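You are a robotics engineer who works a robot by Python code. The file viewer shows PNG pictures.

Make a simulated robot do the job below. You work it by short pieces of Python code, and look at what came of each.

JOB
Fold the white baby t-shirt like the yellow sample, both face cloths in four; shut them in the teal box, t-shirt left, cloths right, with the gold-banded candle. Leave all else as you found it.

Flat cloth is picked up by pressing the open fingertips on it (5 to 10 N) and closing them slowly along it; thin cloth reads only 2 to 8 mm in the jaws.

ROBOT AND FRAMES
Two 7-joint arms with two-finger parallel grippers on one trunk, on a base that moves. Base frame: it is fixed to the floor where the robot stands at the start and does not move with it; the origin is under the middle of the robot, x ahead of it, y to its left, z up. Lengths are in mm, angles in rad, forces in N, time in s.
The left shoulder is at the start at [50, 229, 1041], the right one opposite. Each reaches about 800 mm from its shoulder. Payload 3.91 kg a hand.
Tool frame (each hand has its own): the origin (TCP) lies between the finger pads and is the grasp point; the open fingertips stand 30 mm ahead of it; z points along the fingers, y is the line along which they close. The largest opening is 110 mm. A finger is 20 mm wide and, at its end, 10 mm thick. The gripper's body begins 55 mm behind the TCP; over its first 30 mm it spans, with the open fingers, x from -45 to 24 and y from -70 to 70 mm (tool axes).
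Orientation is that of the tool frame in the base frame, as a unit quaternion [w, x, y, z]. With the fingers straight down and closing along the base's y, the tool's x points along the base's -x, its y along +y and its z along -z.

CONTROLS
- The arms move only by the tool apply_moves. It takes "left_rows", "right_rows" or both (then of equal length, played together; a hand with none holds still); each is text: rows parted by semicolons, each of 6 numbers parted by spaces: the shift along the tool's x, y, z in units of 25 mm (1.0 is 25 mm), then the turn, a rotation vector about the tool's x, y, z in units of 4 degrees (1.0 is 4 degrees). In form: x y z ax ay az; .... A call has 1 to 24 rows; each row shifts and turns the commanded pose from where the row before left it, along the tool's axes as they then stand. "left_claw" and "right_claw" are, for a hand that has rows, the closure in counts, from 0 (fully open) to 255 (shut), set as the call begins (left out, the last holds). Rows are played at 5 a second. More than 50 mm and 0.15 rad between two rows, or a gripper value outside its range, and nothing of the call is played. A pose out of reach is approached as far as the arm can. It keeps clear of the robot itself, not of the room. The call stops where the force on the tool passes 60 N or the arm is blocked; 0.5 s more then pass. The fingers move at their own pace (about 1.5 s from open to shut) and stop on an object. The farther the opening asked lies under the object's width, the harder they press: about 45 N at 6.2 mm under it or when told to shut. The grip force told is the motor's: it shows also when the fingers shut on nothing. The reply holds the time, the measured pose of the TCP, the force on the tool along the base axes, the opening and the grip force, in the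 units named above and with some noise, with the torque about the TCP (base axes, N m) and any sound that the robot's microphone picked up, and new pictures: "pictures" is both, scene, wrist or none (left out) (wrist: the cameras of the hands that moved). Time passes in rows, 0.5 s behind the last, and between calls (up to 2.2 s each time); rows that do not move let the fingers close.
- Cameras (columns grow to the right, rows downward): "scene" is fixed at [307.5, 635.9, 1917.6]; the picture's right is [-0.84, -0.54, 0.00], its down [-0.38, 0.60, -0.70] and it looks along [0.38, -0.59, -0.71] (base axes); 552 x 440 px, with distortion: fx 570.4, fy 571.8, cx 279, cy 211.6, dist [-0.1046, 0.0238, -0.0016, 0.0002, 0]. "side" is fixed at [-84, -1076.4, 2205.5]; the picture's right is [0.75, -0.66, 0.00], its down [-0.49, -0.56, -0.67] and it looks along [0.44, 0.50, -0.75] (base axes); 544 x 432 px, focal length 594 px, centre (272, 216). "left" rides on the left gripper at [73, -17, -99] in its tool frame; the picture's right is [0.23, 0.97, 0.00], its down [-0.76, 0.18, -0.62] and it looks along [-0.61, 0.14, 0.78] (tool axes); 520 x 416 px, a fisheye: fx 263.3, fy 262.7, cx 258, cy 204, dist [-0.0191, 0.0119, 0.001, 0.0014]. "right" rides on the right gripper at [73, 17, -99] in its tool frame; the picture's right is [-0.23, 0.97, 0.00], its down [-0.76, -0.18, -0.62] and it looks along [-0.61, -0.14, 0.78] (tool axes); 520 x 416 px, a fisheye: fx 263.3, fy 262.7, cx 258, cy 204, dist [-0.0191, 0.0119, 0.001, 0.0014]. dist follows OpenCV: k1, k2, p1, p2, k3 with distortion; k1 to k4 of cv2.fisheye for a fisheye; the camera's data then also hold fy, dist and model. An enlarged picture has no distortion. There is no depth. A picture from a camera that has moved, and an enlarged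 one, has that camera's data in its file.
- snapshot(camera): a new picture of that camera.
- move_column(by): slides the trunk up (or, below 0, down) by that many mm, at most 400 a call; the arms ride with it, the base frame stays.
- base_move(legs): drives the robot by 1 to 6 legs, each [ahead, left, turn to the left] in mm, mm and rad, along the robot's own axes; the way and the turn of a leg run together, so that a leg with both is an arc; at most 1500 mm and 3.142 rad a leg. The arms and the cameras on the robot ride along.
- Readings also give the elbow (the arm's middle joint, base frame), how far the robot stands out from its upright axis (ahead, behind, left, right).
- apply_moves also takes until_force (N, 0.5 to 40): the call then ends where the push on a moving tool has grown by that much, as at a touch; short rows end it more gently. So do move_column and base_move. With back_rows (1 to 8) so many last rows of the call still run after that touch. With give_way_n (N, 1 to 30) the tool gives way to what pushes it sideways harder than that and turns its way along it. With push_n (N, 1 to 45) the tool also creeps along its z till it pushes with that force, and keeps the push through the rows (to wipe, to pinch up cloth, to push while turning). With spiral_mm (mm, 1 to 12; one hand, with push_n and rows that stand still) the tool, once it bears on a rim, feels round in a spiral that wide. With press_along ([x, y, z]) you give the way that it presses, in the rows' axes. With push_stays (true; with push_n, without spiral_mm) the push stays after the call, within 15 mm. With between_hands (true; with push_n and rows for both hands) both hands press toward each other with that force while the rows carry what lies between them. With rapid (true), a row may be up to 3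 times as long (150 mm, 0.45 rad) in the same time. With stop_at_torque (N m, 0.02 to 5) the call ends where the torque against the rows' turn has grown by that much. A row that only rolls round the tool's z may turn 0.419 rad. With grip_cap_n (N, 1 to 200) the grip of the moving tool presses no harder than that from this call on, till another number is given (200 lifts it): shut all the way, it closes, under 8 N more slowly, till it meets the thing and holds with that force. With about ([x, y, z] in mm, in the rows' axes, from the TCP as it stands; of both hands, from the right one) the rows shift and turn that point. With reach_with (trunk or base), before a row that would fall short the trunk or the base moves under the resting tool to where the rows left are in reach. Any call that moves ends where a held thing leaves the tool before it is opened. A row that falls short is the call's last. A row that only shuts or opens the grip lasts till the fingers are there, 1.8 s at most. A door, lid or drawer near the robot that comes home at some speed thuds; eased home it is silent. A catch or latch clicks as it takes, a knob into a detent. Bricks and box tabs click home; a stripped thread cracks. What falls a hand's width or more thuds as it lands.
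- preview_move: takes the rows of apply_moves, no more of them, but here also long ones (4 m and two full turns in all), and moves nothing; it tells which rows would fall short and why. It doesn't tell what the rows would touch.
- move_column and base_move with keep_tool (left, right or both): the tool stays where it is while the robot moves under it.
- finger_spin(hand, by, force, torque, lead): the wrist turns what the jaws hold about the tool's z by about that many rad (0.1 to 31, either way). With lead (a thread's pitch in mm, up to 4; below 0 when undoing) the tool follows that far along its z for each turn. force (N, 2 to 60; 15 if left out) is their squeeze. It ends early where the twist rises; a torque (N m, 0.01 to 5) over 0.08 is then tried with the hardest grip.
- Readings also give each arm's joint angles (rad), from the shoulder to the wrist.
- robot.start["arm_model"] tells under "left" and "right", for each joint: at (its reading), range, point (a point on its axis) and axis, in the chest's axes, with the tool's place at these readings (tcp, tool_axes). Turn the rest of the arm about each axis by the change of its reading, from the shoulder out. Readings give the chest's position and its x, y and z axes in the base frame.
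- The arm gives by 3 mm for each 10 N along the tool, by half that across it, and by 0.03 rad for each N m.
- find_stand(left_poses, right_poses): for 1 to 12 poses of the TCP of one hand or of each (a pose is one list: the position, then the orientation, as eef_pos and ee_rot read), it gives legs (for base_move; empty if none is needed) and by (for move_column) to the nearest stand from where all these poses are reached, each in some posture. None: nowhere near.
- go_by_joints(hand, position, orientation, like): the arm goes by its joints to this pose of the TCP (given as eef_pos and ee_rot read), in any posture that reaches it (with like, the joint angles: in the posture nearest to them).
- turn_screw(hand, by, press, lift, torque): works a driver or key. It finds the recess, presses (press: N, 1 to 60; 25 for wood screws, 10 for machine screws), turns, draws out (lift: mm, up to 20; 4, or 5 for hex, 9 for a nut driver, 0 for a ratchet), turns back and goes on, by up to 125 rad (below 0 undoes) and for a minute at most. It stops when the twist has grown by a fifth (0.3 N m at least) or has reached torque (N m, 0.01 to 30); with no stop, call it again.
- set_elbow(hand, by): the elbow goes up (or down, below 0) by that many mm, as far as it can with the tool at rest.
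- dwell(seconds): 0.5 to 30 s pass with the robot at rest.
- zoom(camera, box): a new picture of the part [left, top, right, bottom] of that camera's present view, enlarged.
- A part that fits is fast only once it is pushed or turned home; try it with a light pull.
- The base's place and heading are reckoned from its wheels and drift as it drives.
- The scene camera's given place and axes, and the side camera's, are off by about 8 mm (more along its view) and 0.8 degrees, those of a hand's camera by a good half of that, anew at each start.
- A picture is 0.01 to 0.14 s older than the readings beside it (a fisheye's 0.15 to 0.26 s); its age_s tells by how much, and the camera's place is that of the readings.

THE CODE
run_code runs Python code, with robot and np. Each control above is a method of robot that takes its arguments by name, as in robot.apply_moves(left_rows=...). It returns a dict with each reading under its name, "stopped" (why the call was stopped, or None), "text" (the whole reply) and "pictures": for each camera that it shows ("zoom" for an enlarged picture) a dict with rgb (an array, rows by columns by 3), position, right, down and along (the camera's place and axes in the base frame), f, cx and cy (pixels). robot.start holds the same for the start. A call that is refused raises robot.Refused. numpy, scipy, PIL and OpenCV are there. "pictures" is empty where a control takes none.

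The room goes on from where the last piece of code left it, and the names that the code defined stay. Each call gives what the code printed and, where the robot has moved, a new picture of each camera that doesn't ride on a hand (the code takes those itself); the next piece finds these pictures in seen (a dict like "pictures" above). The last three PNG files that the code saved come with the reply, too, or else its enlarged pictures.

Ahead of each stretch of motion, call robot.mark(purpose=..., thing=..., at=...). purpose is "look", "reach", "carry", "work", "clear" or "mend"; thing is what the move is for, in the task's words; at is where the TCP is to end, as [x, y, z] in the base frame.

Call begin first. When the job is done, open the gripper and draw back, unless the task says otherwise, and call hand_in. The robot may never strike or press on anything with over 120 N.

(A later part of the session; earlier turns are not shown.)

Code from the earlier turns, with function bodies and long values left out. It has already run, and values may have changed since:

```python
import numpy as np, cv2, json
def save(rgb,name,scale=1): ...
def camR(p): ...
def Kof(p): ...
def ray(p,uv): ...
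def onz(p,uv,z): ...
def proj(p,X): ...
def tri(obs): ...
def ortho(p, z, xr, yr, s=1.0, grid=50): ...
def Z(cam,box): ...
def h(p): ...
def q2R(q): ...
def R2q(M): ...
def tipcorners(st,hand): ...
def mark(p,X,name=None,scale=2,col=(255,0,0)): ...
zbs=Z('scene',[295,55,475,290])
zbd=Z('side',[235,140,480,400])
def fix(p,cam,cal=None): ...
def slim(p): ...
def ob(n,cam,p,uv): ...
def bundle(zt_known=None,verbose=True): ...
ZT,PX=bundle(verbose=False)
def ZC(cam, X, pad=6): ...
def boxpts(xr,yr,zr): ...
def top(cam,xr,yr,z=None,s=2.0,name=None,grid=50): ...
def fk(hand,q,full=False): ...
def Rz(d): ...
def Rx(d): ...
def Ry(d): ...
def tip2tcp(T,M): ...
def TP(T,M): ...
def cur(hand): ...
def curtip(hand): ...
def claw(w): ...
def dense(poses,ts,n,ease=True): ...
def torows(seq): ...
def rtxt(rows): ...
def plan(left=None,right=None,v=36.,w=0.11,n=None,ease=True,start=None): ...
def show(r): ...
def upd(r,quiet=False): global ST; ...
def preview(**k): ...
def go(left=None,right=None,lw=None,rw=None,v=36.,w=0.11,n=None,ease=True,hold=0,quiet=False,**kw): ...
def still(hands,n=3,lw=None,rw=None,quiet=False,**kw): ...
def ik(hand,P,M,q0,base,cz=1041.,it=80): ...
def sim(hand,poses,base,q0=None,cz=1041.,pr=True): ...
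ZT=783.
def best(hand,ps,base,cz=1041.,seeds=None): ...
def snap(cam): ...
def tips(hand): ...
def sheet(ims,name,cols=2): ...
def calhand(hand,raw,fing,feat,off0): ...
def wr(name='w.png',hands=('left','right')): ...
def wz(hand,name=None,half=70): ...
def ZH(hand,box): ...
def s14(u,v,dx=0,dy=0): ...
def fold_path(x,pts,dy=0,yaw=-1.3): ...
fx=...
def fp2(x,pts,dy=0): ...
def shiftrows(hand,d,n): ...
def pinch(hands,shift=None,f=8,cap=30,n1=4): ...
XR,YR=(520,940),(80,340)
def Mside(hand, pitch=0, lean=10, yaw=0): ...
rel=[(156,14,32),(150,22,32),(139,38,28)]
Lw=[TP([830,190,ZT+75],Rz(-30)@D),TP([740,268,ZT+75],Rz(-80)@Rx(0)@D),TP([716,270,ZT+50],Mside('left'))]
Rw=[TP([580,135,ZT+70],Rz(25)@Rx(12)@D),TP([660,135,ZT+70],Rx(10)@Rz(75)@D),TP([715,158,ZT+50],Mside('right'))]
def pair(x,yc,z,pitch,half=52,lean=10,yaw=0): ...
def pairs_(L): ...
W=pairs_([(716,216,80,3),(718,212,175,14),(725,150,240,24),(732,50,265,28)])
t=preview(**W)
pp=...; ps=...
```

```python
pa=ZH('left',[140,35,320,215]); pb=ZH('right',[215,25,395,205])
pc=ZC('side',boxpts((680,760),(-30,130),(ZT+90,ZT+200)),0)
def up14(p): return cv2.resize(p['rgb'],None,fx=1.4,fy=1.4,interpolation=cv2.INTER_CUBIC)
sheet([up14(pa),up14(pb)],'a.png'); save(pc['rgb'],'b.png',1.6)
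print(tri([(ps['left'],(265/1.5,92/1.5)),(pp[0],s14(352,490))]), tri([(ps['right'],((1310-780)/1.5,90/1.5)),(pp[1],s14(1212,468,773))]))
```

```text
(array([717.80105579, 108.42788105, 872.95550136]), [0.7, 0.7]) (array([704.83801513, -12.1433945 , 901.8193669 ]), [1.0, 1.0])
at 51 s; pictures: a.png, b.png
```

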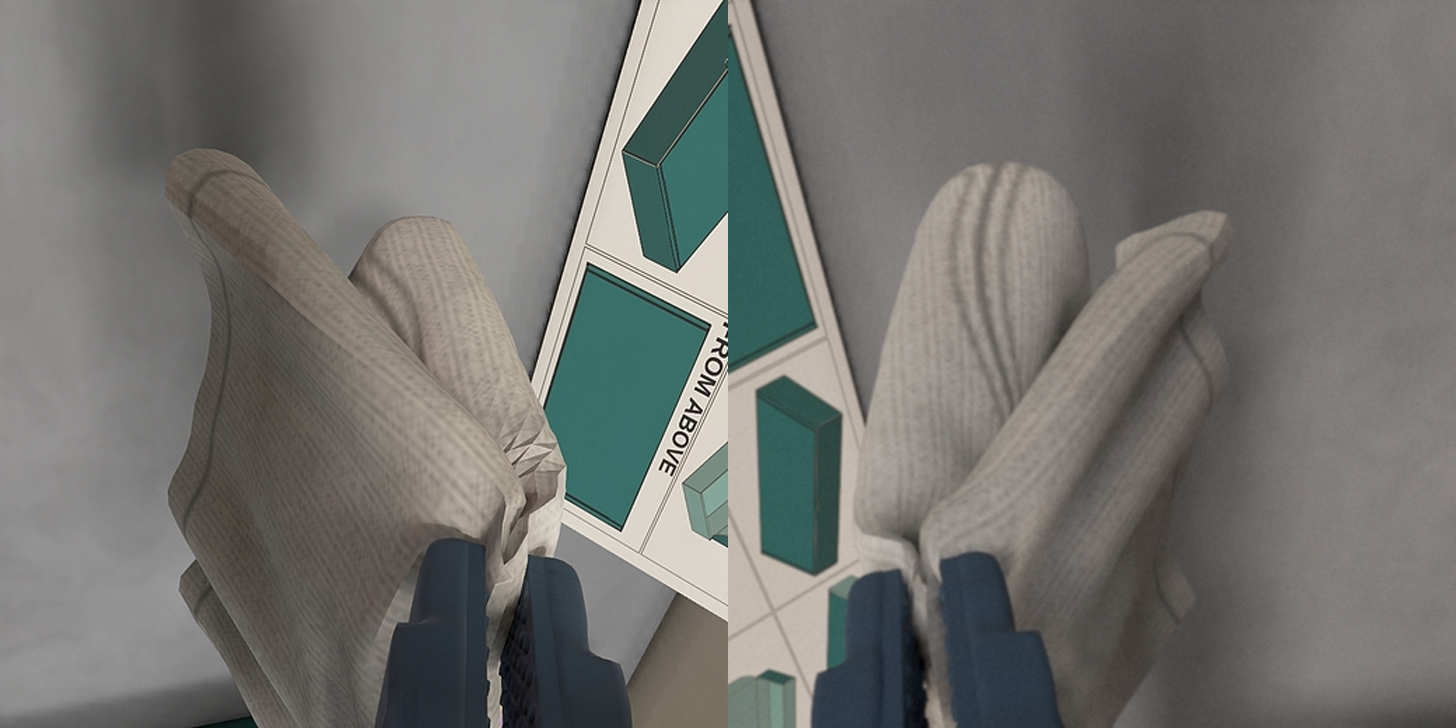

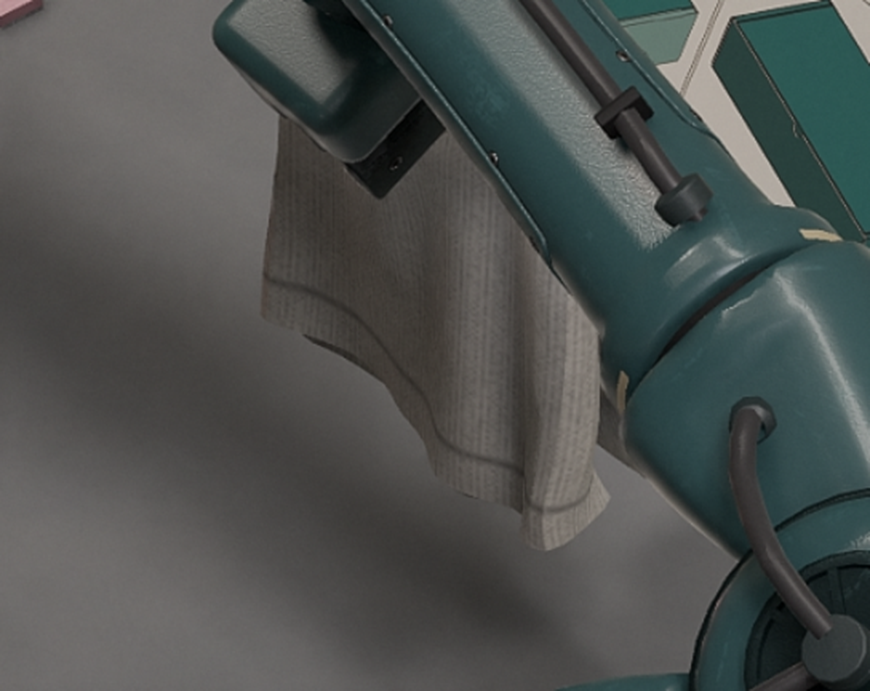

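```python
robot.mark(purpose='carry',thing='white baby t-shirt',at=[680,-312,1070])
r=upd(robot.base_move(legs=[[-38,-413,-0.005]]))
ps=wr()
pa=ZC('scene',np.r_[tips('left'),tips('right')],25); pb=ZC('side',np.r_[tips('left'),tips('right')],25)
sheet([mark(pa,np.r_[tips('left'),tips('right')],scale=1.4),mark(pb,np.r_[tips('left'),tips('right')],scale=1.4)],'a.png')
BX=np.array([PX[k] for k in('bFLb','bFLt','bFRb','bFRt','bBLb','bBLt','flL','flR','notch')])
sheet([mark(ps['left'],BX,scale=1.5),mark(ps['right'],BX,scale=1.5)],'w.png')
```

```text
t 55.4 stop=None
 l tip [ 693.2 -313.5 1043. ] z[ 0.46 -0.17 -0.87] y[0.88 0.   0.47] F [0.1, -0.1, -0.2] w 5.6 g 28 elb [ 566.   14. 1161.] q [ 2.    0.49 -1.37  1.94  1.61 -1.58 -0.13]
 r tip [ 691.4 -417.  1044.4] z[ 0.46  0.17 -0.87] y[-0.88 -0.01 -0.47] F [-0.5, 0.3, 0.0] w 5.6 g 28 elb [ 536. -744. 1172.] q [ 2.09  0.65 -1.47  2.04  1.68 -1.5  -0.18]
 base [260.7, -345.0, 0.001] chest [261.5, -344.2, 1040.9]
at 56 s; pictures: scene, side, a.png, w.png
```

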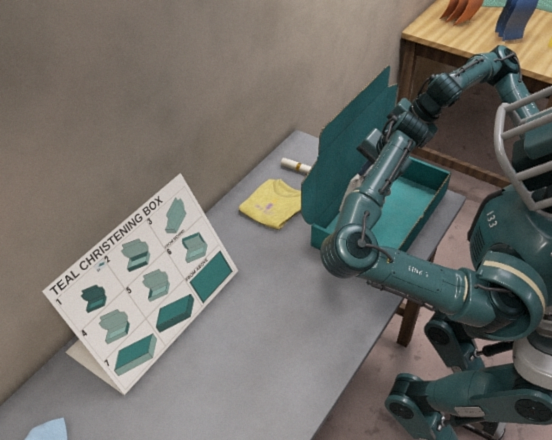

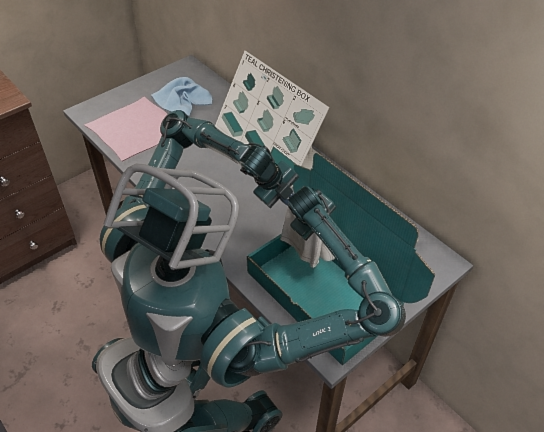

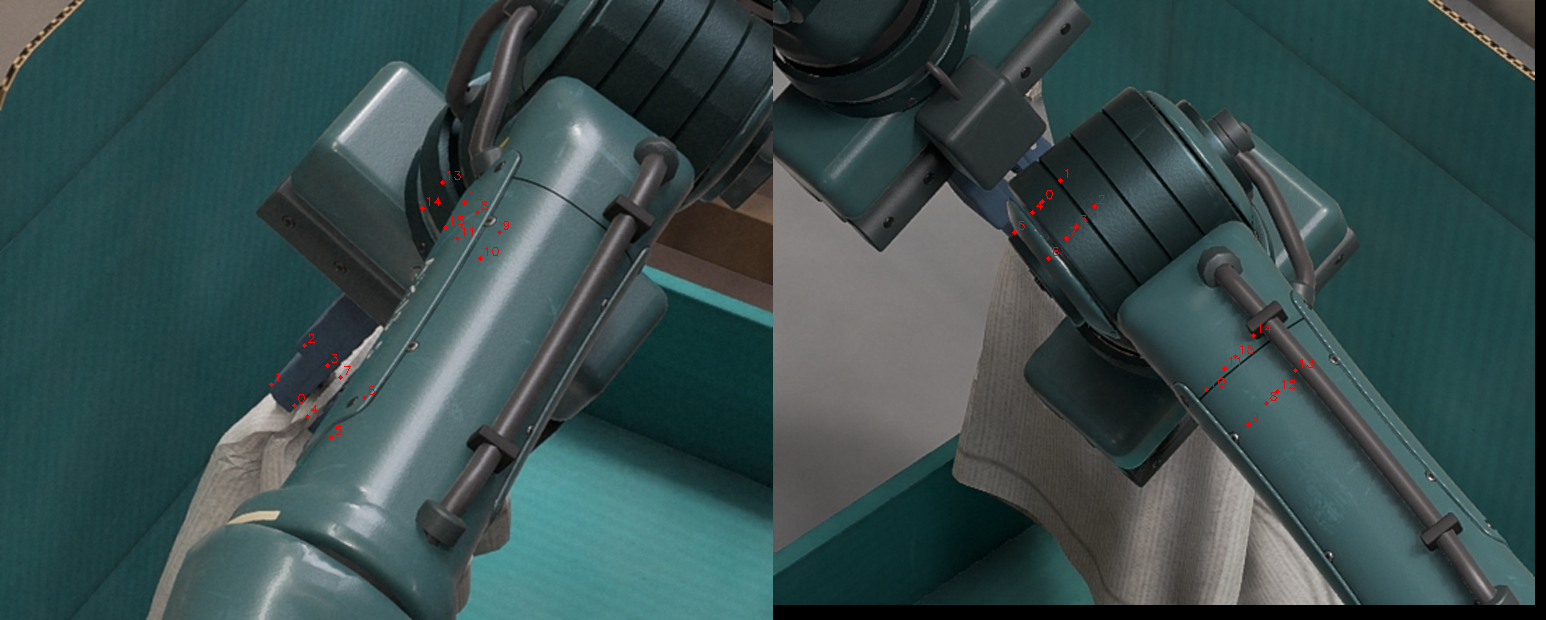

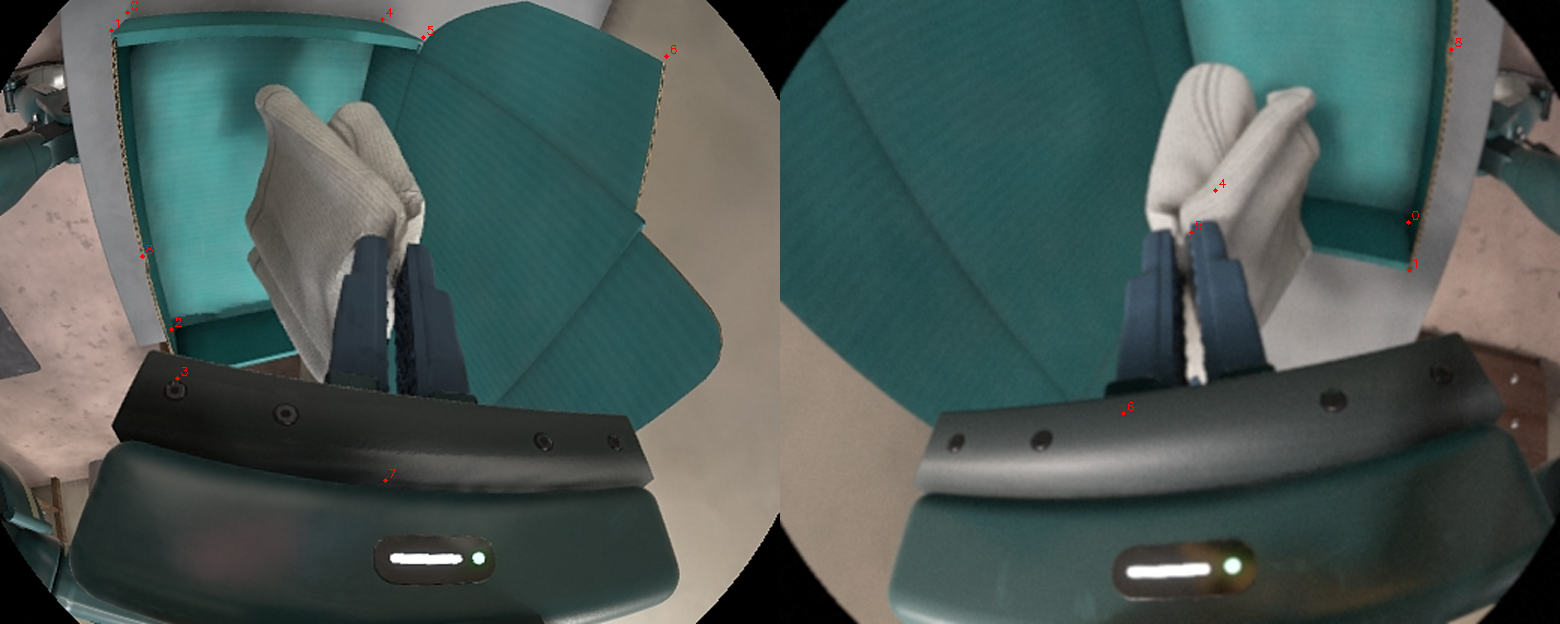

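```python
XB,YB=(540,840),(-700,-220)
sheet([ortho(p,861,XB,YB,1.6) for p in(ps['left'],ps['right'])]+[ortho(fix(zbs,'scene'),861,XB,YB,1.6),ortho(fix(zbd,'side'),861,XB,YB,1.6)],'a.png')
def boxM(): return None
Wd=pairs_([(735,-364,215,36,52,10,-1.2),(765,-364,176,42,52,10,-1.2),(755,-364,150,40,52,10,-1.2),(725,-364,130,35,52,10,-1.2),(690,-364,100,29,52,10,-1.2),(652,-364,62,21,52,10,-1.2),(625,-364,30,12,52,10,-1.2),(614,-364,16,6,52,10,-1.2)])
t=preview(**Wd)
```

```text
10 rows: every row is in reach
at 56 s; pictures: scene, side, a.png
```

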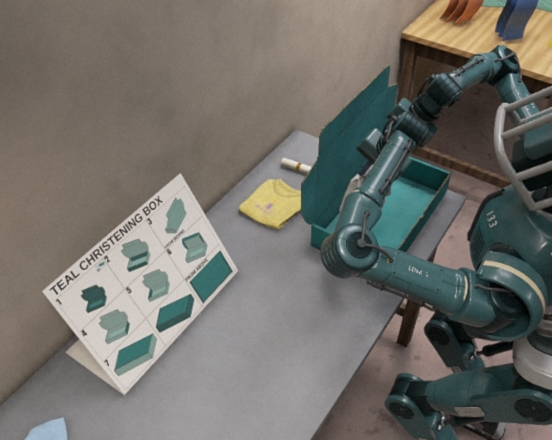

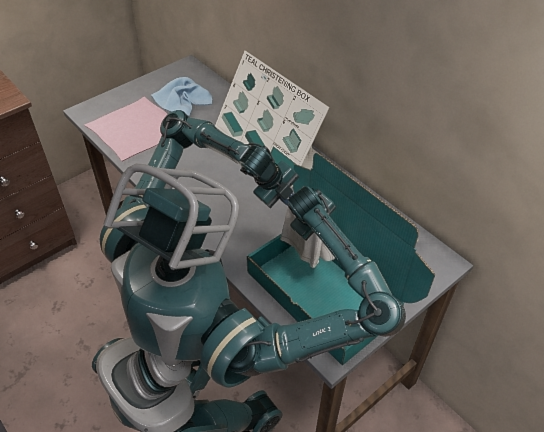

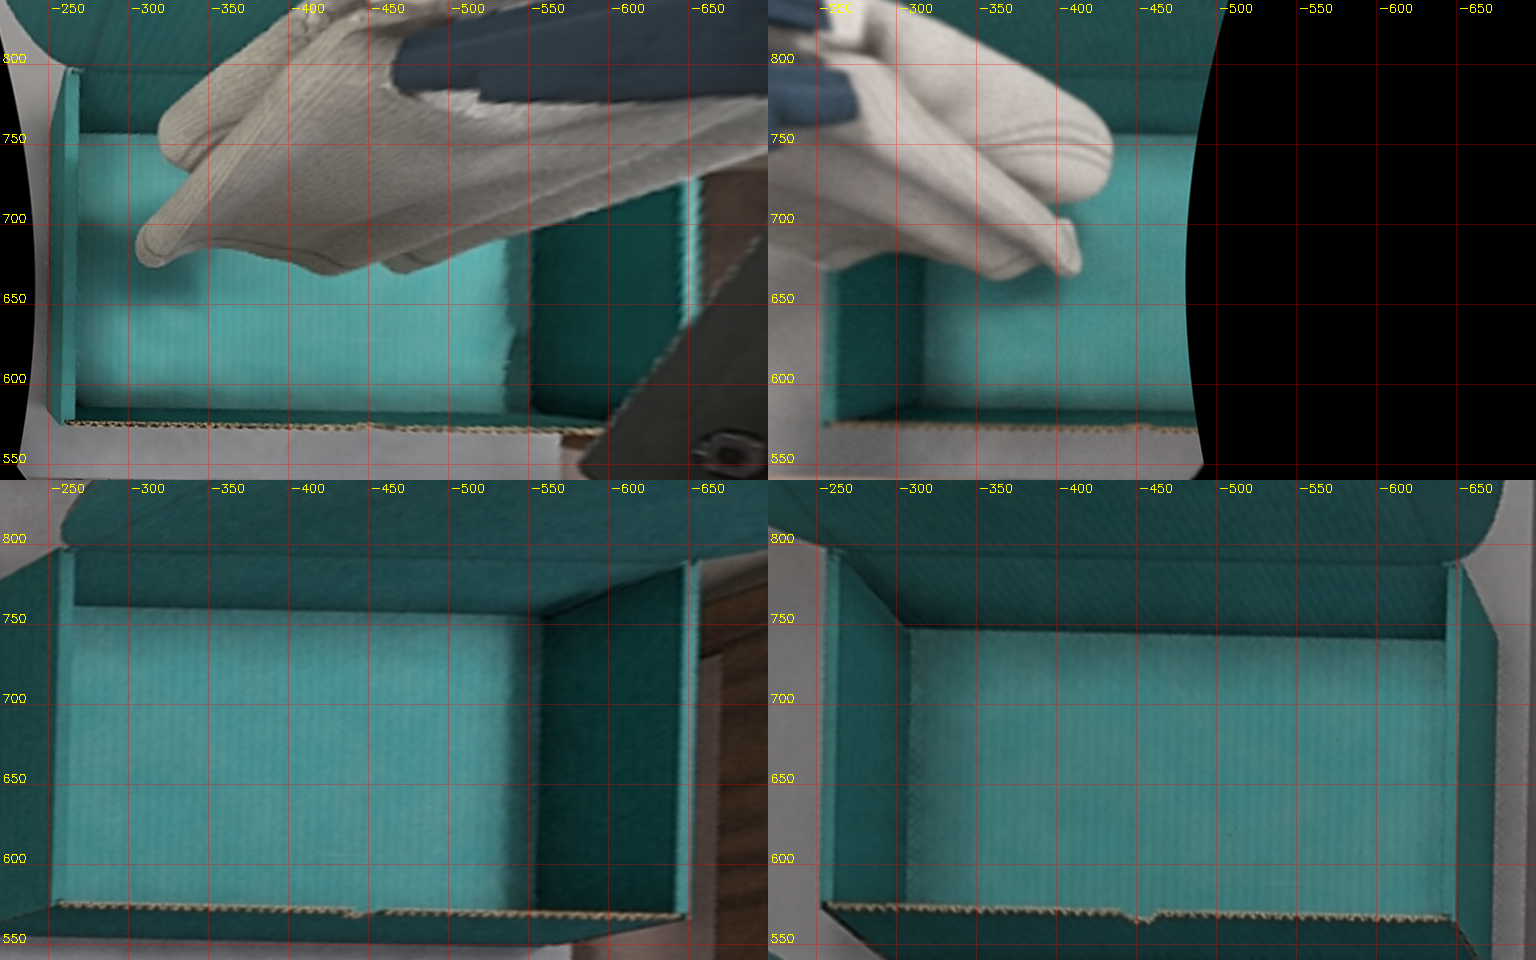

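```python
YC=-362
Wd=pairs_([(x,YC,z,p,52,10,-1.2) for x,z,p in[(732,220,34),(758,178,39),(752,150,38),(724,131,34),(690,102,28),(652,63,20),(625,30,12),(614,17,6)]])
robot.mark(purpose='carry',thing='white baby t-shirt',at=Wd['left'][-1][0].tolist())
r=go(**Wd,v=17)
ps=wr(); BREG=boxpts((570,800),(-480,-260),(ZT,ZT+60)); pp=fx(BREG)
```

```text
t 60.4 stop=None
 l tip [ 615.1 -310.1  801.3] z[ 0.1  -0.17 -0.98] y[ 0.99 -0.02  0.1 ] F [0.0, 0.0, 1.2] w 5.6 g 27 elb [ 586.   29. 1035.] q [ 1.56  0.54 -1.64  2.15  1.41 -1.34  0.02]
 r tip [ 612.9 -414.6  800.2] z[ 0.11  0.17 -0.98] y[-0.99  0.02 -0.11] F [0.1, -0.1, 2.0] w 5.6 g 26 elb [ 568. -749. 1057.] q [ 1.66  0.67 -1.76  2.26  1.41 -1.25  0.06]
 base [260.7, -345.2, 0.001] chest [261.5, -344.2, 1039.8]
 left joints allow a turn about the tool's z of: [2.967, -2.967] | right joints allow a turn about the tool's z of: [2.967, -2.967]
at 60 s; pictures: scene, side, w.png, z.png
```

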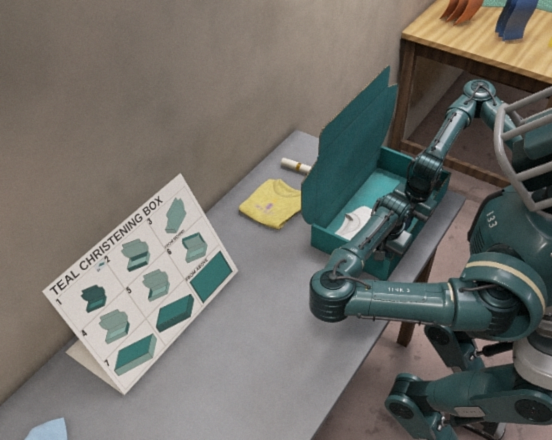

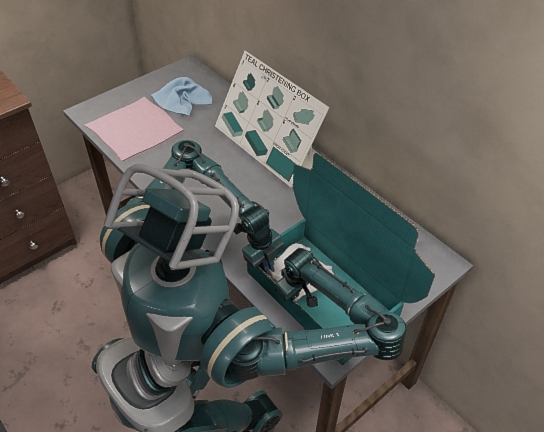

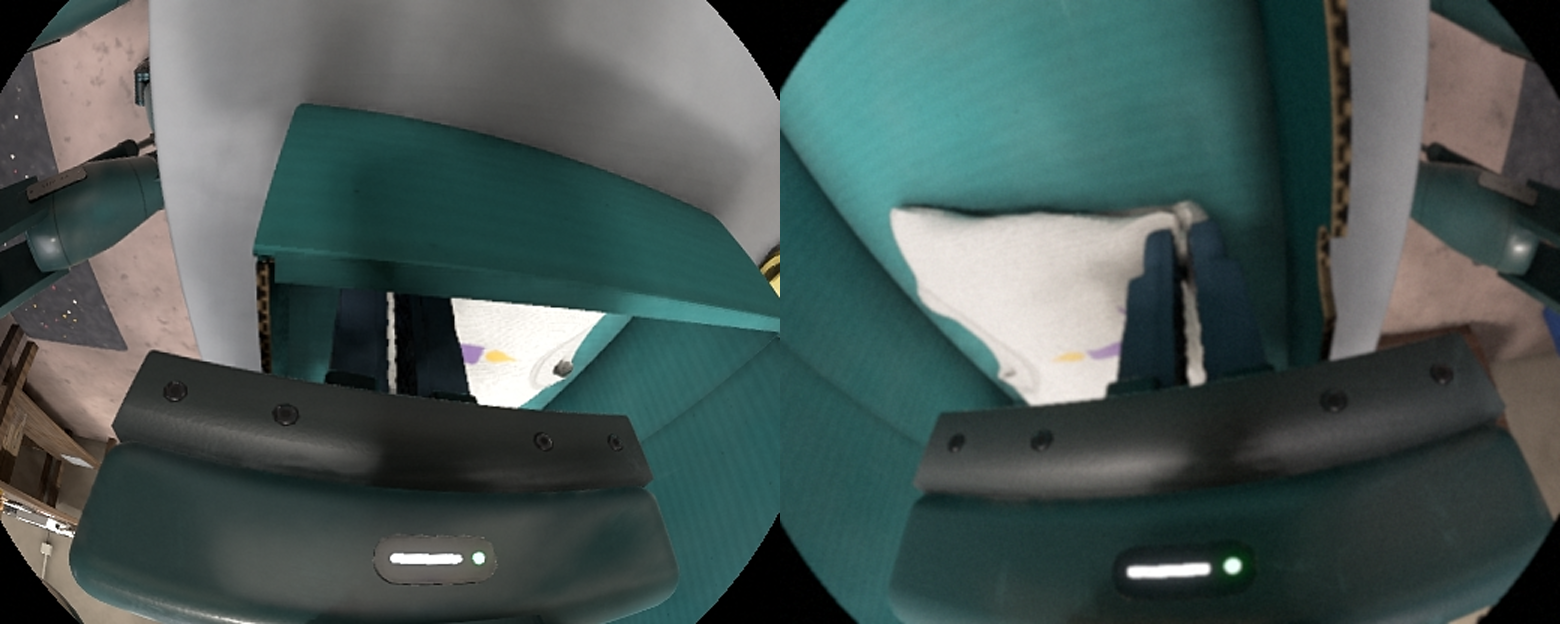

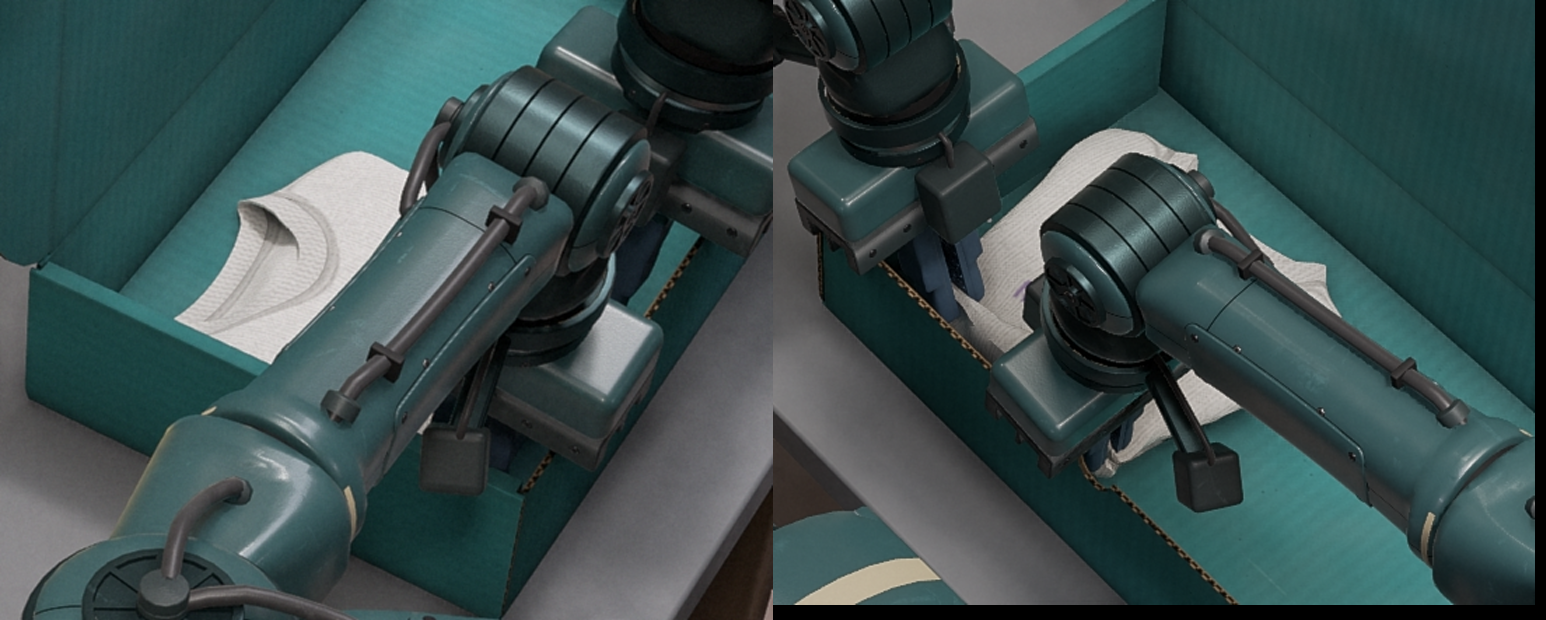

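```python
pb=ZH('right',[60,90,330,270]); save(pb['rgb'],'a.png',2)
pc=ZC('side',boxpts((590,720),(-450,-410),(ZT,ZT+30)),0); pd=ZC('side',boxpts((590,780),(-340,-280),(ZT,ZT+30)),0); sheet([up14(pc),up14(pd)],'b.png')
```

```text
at 60 s; pictures: a.png, b.png
```

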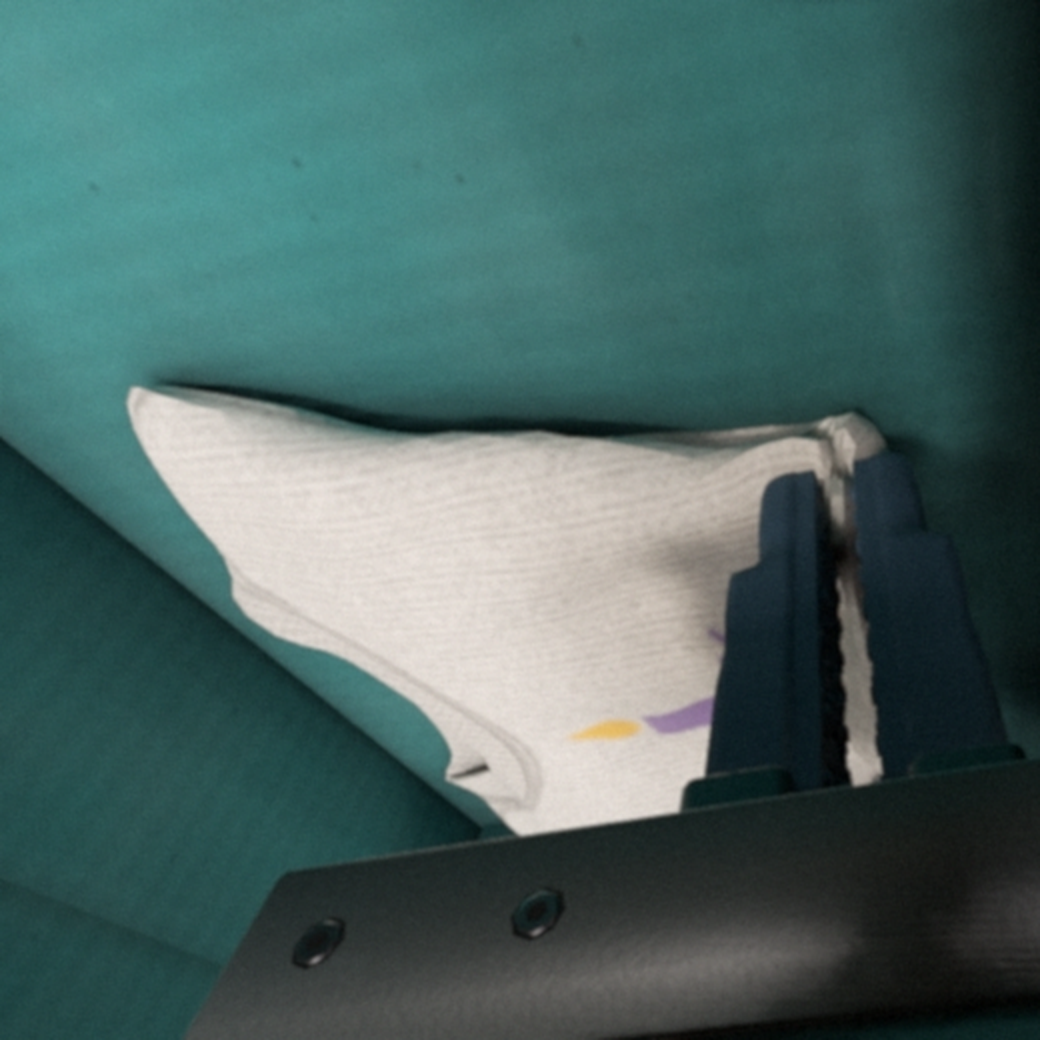

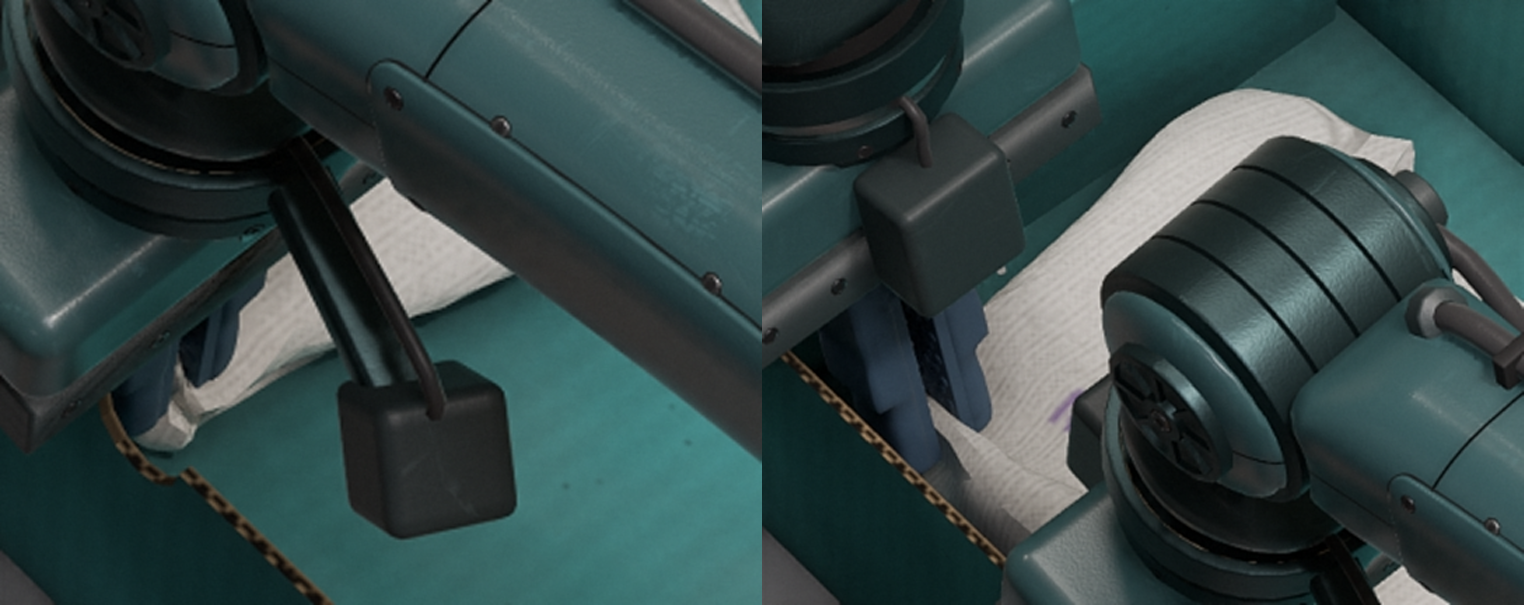

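```python
Wr=pairs_([(x,YC,z,p,52,10,-1.2) for x,z,p in[(613,22,6),(611,32,6),(607,50,5),(601,75,3),(596,125,0)]])
robot.mark(purpose='clear',thing='white baby t-shirt',at=Wr['left'][-1][0].tolist())
r=go(**Wr,lw=18,rw=18,v=16)
ps=wr(); pp=fx(BREG)
sheet([ortho(p,ZT+22,(560,810),(-470,-250),2.4) for p in(ps['right'],pp[0],pp[1])],'a.png',cols=3)
```

```text
t 62.2 stop=None
 l tip [ 596.4 -310.1  907.4] z[ 0.   -0.18 -0.98] y[ 1.   -0.02  0.01] F [-0.6, 0.4, -0.2] w 17.6 g 0 elb [ 584.   26. 1084.] q [ 1.72  0.53 -1.43  2.11  1.79 -1.52  0.  ]
 r tip [ 595.  -413.8  908.3] z[ 0.    0.17 -0.98] y[-1.    0.02  0.  ] F [-0.1, -0.1, 0.3] w 18.4 g 0 elb [ 558. -751. 1108.] q [ 1.84  0.68 -1.55  2.2   1.86 -1.42 -0.01]
 base [260.7, -345.2, 0.001] chest [261.4, -344.2, 1040.1]
 left joints allow a turn about the tool's z of: [2.967, -3.665] | right joints allow a turn about the tool's z of: [3.665, -2.967]
at 62 s; pictures: scene, side, w.png, z.png, a.png
```

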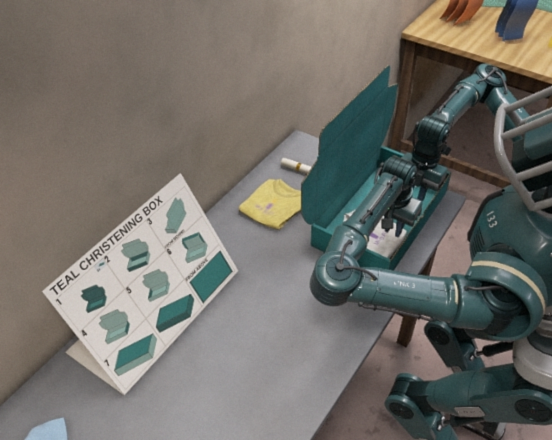

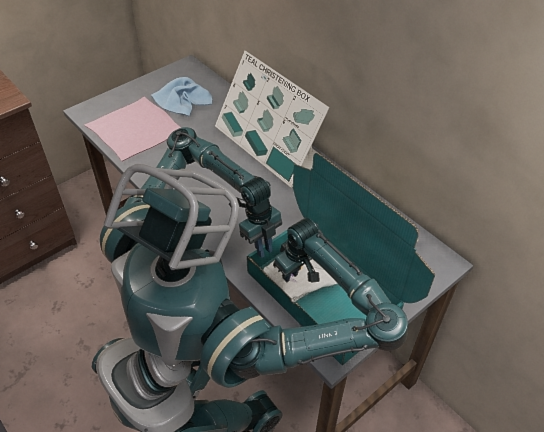

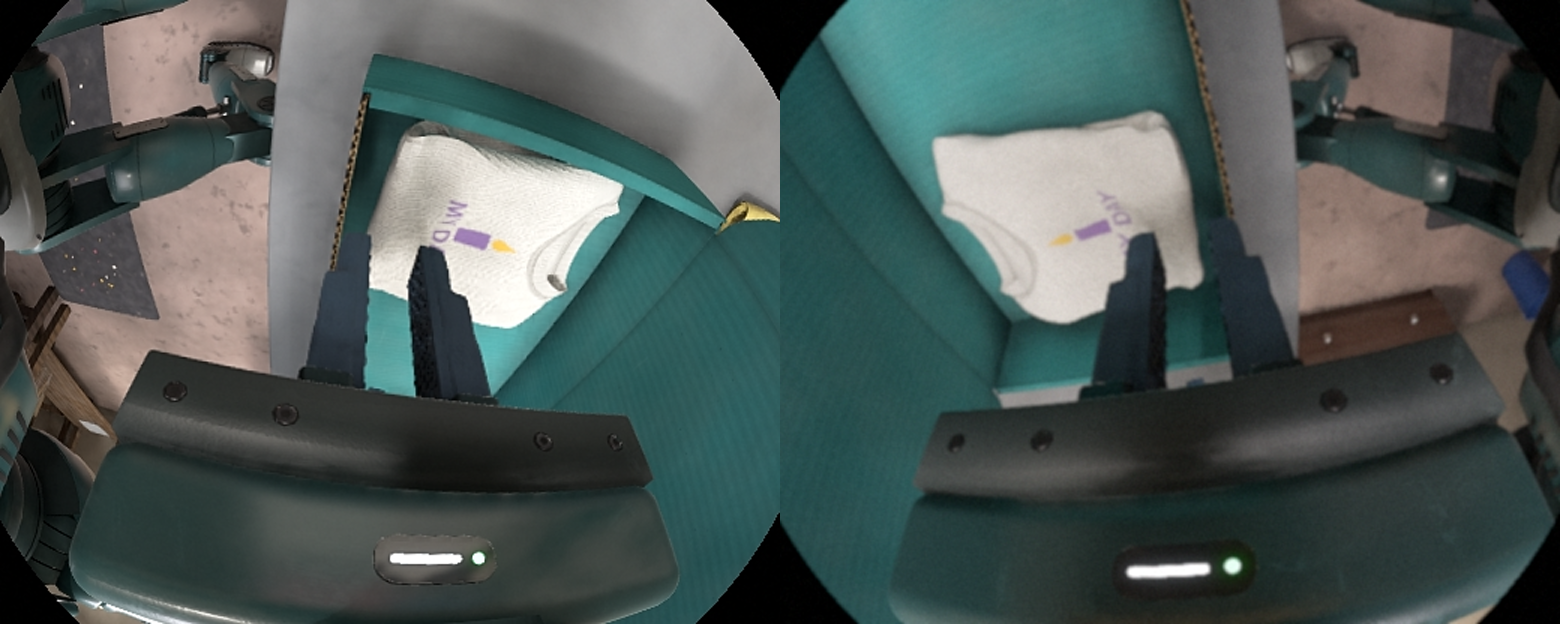

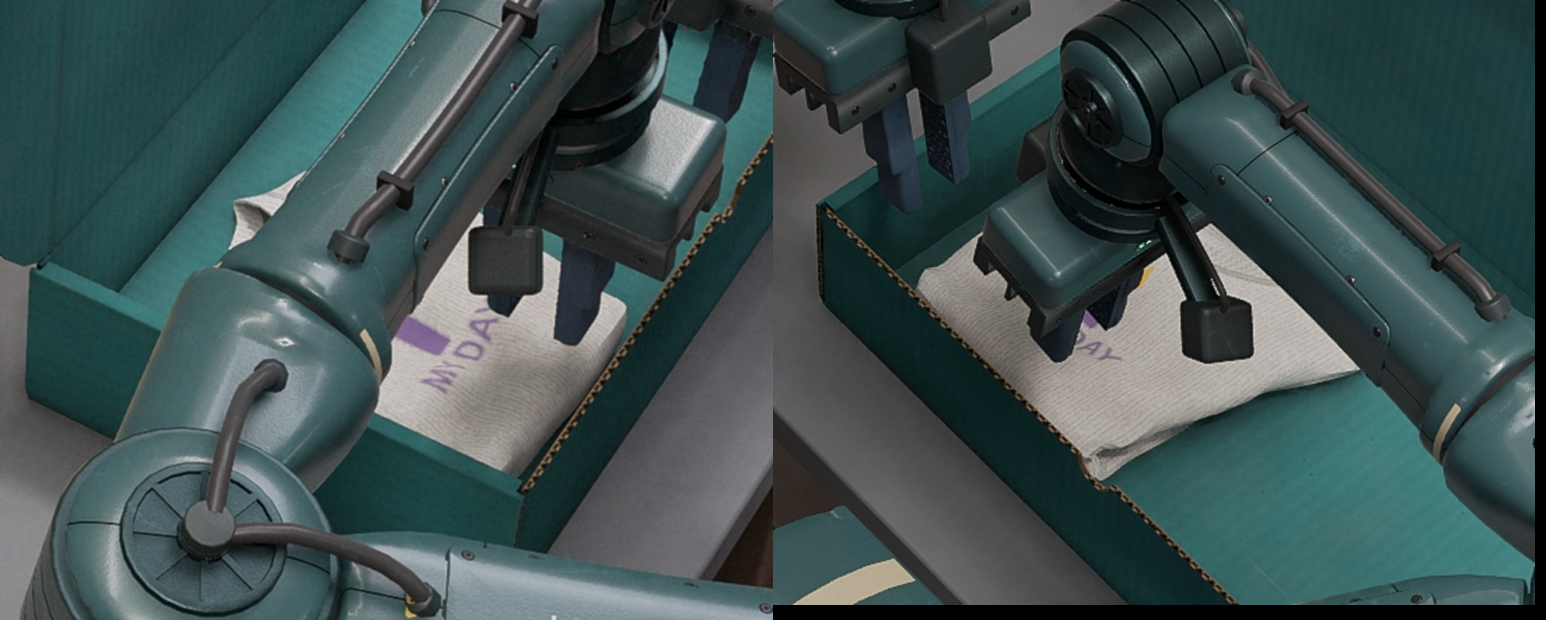

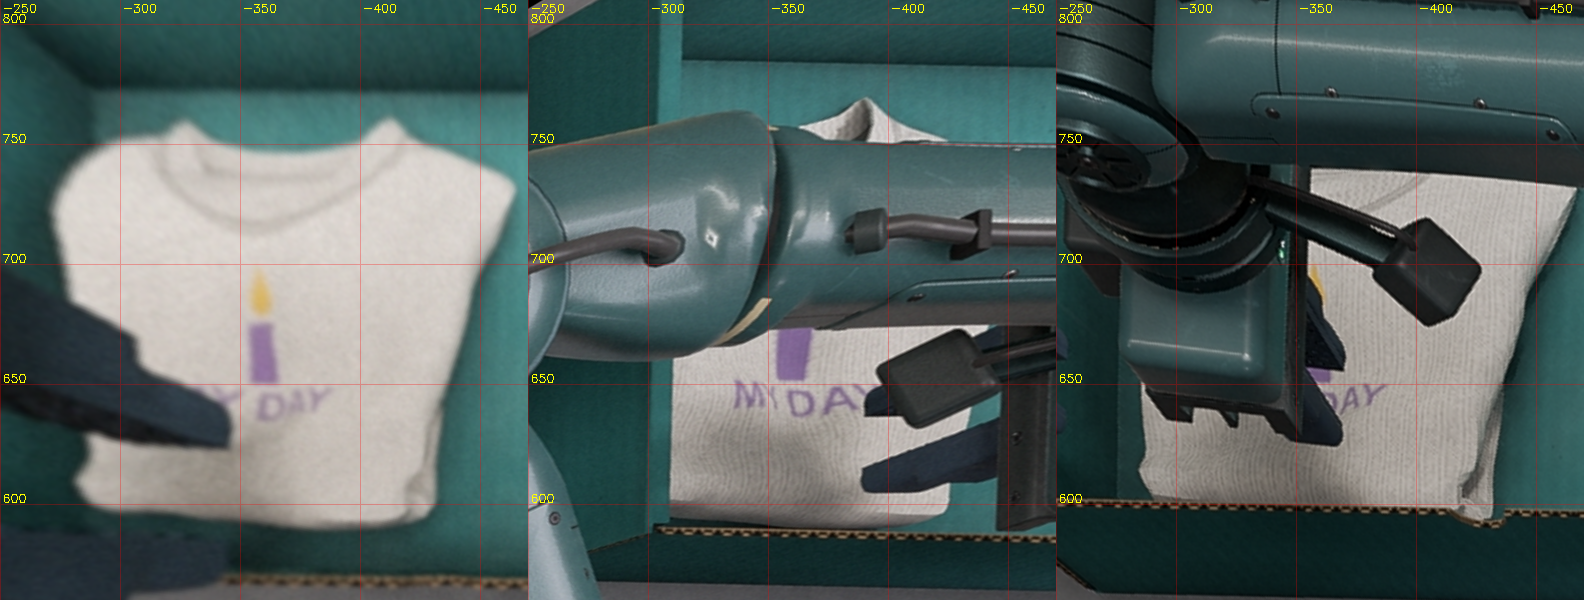

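```python
pL=ZH('left',[230,60,430,235]); pR=ZH('right',[90,55,295,230])
save(pL['rgb'],'a.png',2); save(pR['rgb'],'b.png',2)
```

```text
at 62 s; pictures: a.png, b.png
```

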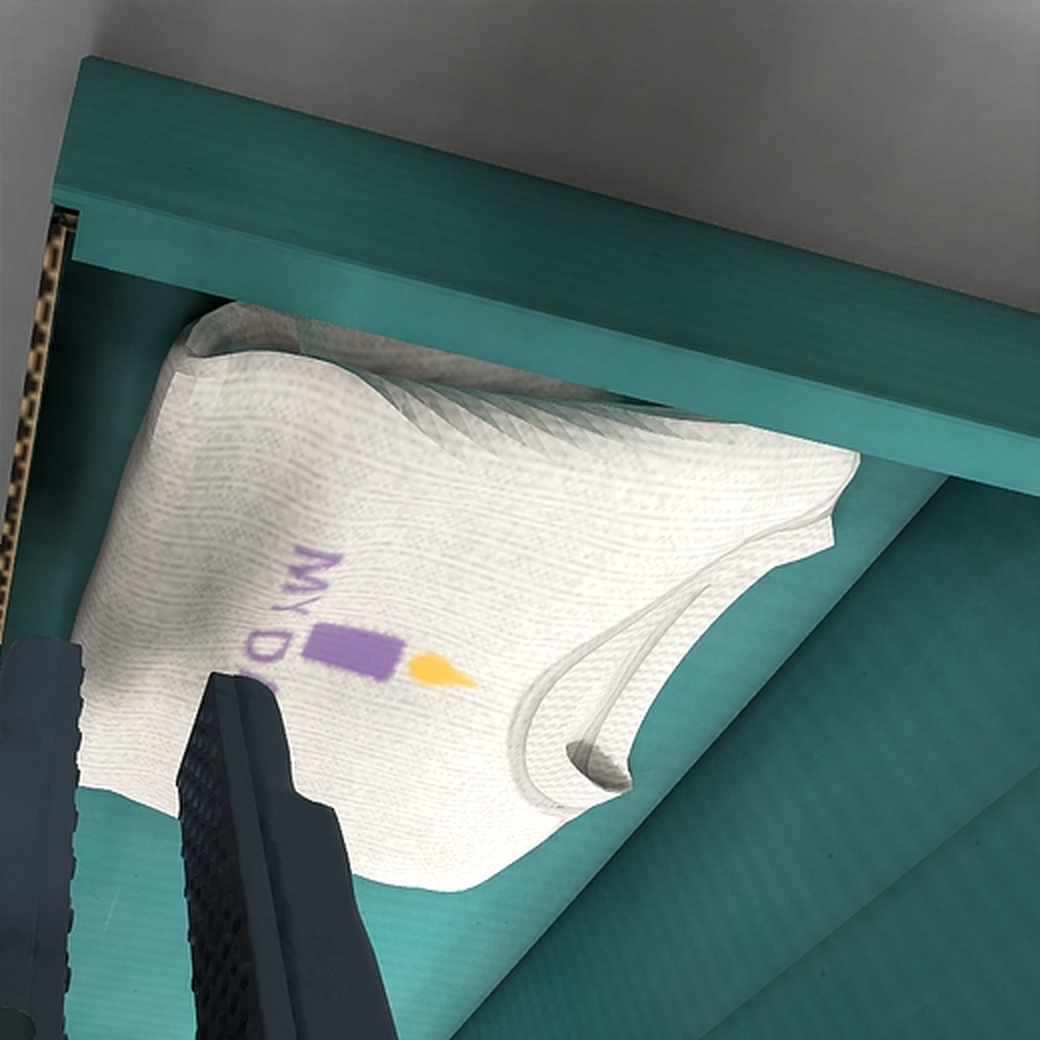

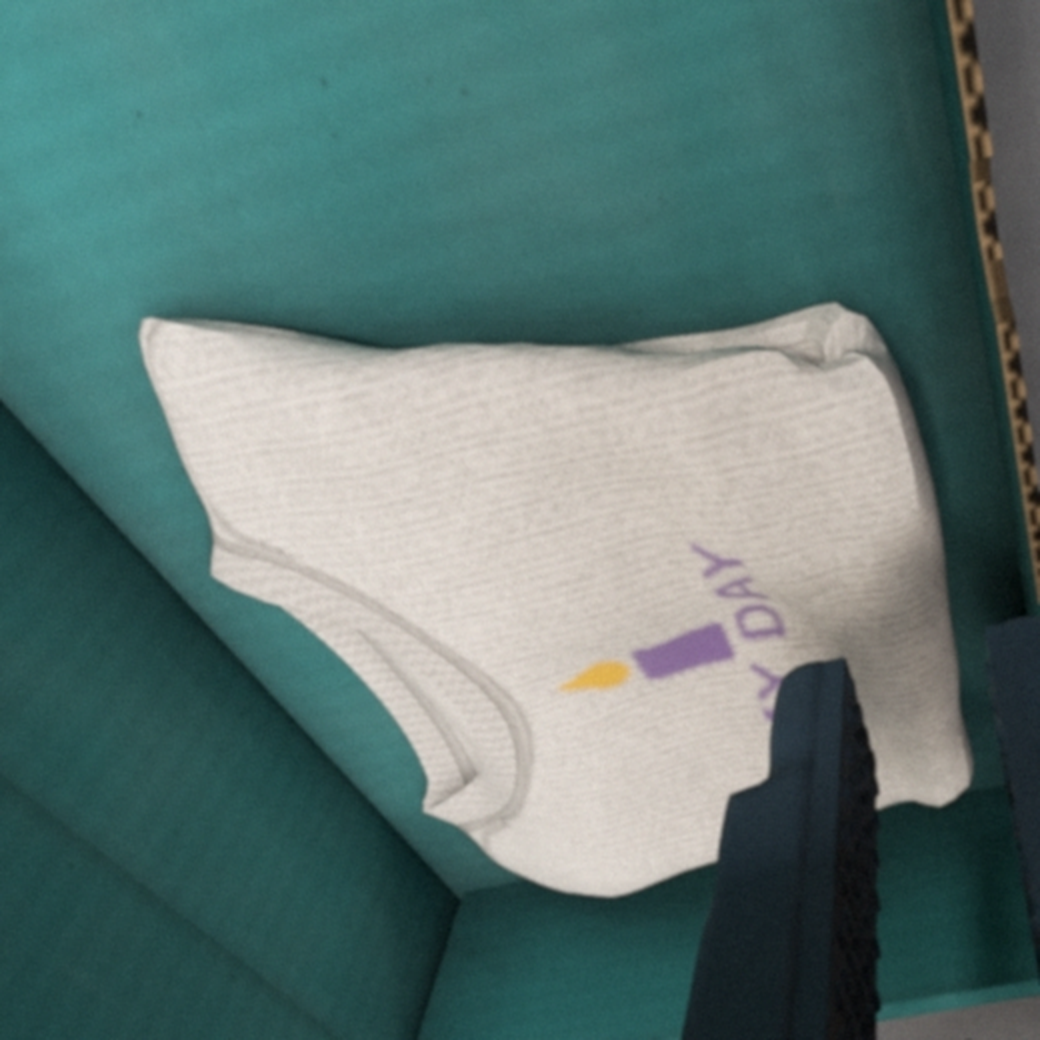

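```python
for n,a,b in [('flame',(478,685),(560,689)),('candle c',(354,653),(683,650)),('collarL',(834,545),(424,809)),('collarR',(633,787),(211,576)),('neck front',(510,745),(531,745))]:
    X,e=tri([(pL,h(a)),(pR,h(b))]); print(n,np.round(X,1),e)
print('R shoulder',tri([(pR,h((143,320))),(pp[1],s14(1358,372,773))]), onz(pR,h((143,320)),ZT+10), onz(pL,h((455,892)),ZT+15))
print('R front',onz(pR,h((836,303)),ZT+10),'R mid',onz(pR,h((480,343)),ZT+15))
print('L shoulder',onz(pL,h((858,456)),ZT+15),'L front',onz(pL,h((235,302)),ZT+10),'L mid',onz(pL,h((600,400)),ZT+18))
print('fold',onz(pR,h((935,500)),ZT+12),onz(pL,h((120,500)),ZT+12))
```

```text
flame [ 695.  -362.6  813.8] [1.0, 1.0]
candle c [ 661.6 -362.6  810.2] [1.3, 1.3]
collarL [ 770.4 -316.6  793.3] [1.5, 1.5]
collarR [ 772.3 -405.9  791.9] [0.6, 0.6]
neck front [ 699.1 -363.1  834.5] [1.2, 1.2]
R shoulder (array([ 736.90805611, -462.64849675,  795.40104623]), [1.3, 1.3]) [ 740.05955899 -461.56294741  793.        ] [ 738.1587072  -461.02047434  798.        ]
R front [ 600.58965272 -425.85842526  793.        ] R mid [ 674.18329795 -440.25990751  798.        ]
L shoulder [ 757.81716728 -293.62729481  798.        ] L front [ 612.14217314 -293.08567106  793.        ] L mid [ 693.33954538 -293.04739529  801.        ]
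fold [ 589.91953519 -376.83828008  795.        ] [ 597.28335906 -342.42839255  795.        ]
at 62 s; pictures: none, as the robot has not moved
```

```python
Mp=Mside('right',5,0,-1.2)
W=[TP([680,-470,ZT+80],Mside('right',4,4,-1.2)),TP([724,-484,ZT+30],Mp),TP([726,-482,ZT+8.5],Mp),TP([726,-460,ZT+8],Mp),TP([726,-440,ZT+8],Mp)]
t=preview(right=W)
if 'every row' in t:
    robot.mark(purpose='mend',thing='white baby t-shirt',at=W[-1][0].tolist())
    r=go(right=W,v=18)
    ps=wr(); pp=fx(BREG)
```

```text
7 rows: every row is in reach
t 65.5 stop=None
 l tip [ 596.3 -310.1  907.2] z[ 0.   -0.17 -0.98] y[ 1.   -0.02  0.  ] F [-0.1, 0.4, 0.2] w 17.6 g 0 elb [ 583.   27. 1087.] q [ 1.73  0.54 -1.44  2.11  1.79 -1.5  -0.  ]
 r tip [ 726.1 -439.3  790.4] z[ 0.08 -0.   -1.  ] y[-1.    0.02 -0.08] F [-0.2, 0.0, 0.1] w 18.4 g 0 elb [ 589. -713. 1057.] q [ 1.64  0.53 -1.77  1.79  1.51 -1.38 -0.29]
 base [260.7, -345.2, 0.001] chest [261.4, -344.4, 1041.1]
 right joints allow a turn about the tool's z of: [3.316, -2.618]
at 65 s; pictures: scene, side, w.png, z.png
```

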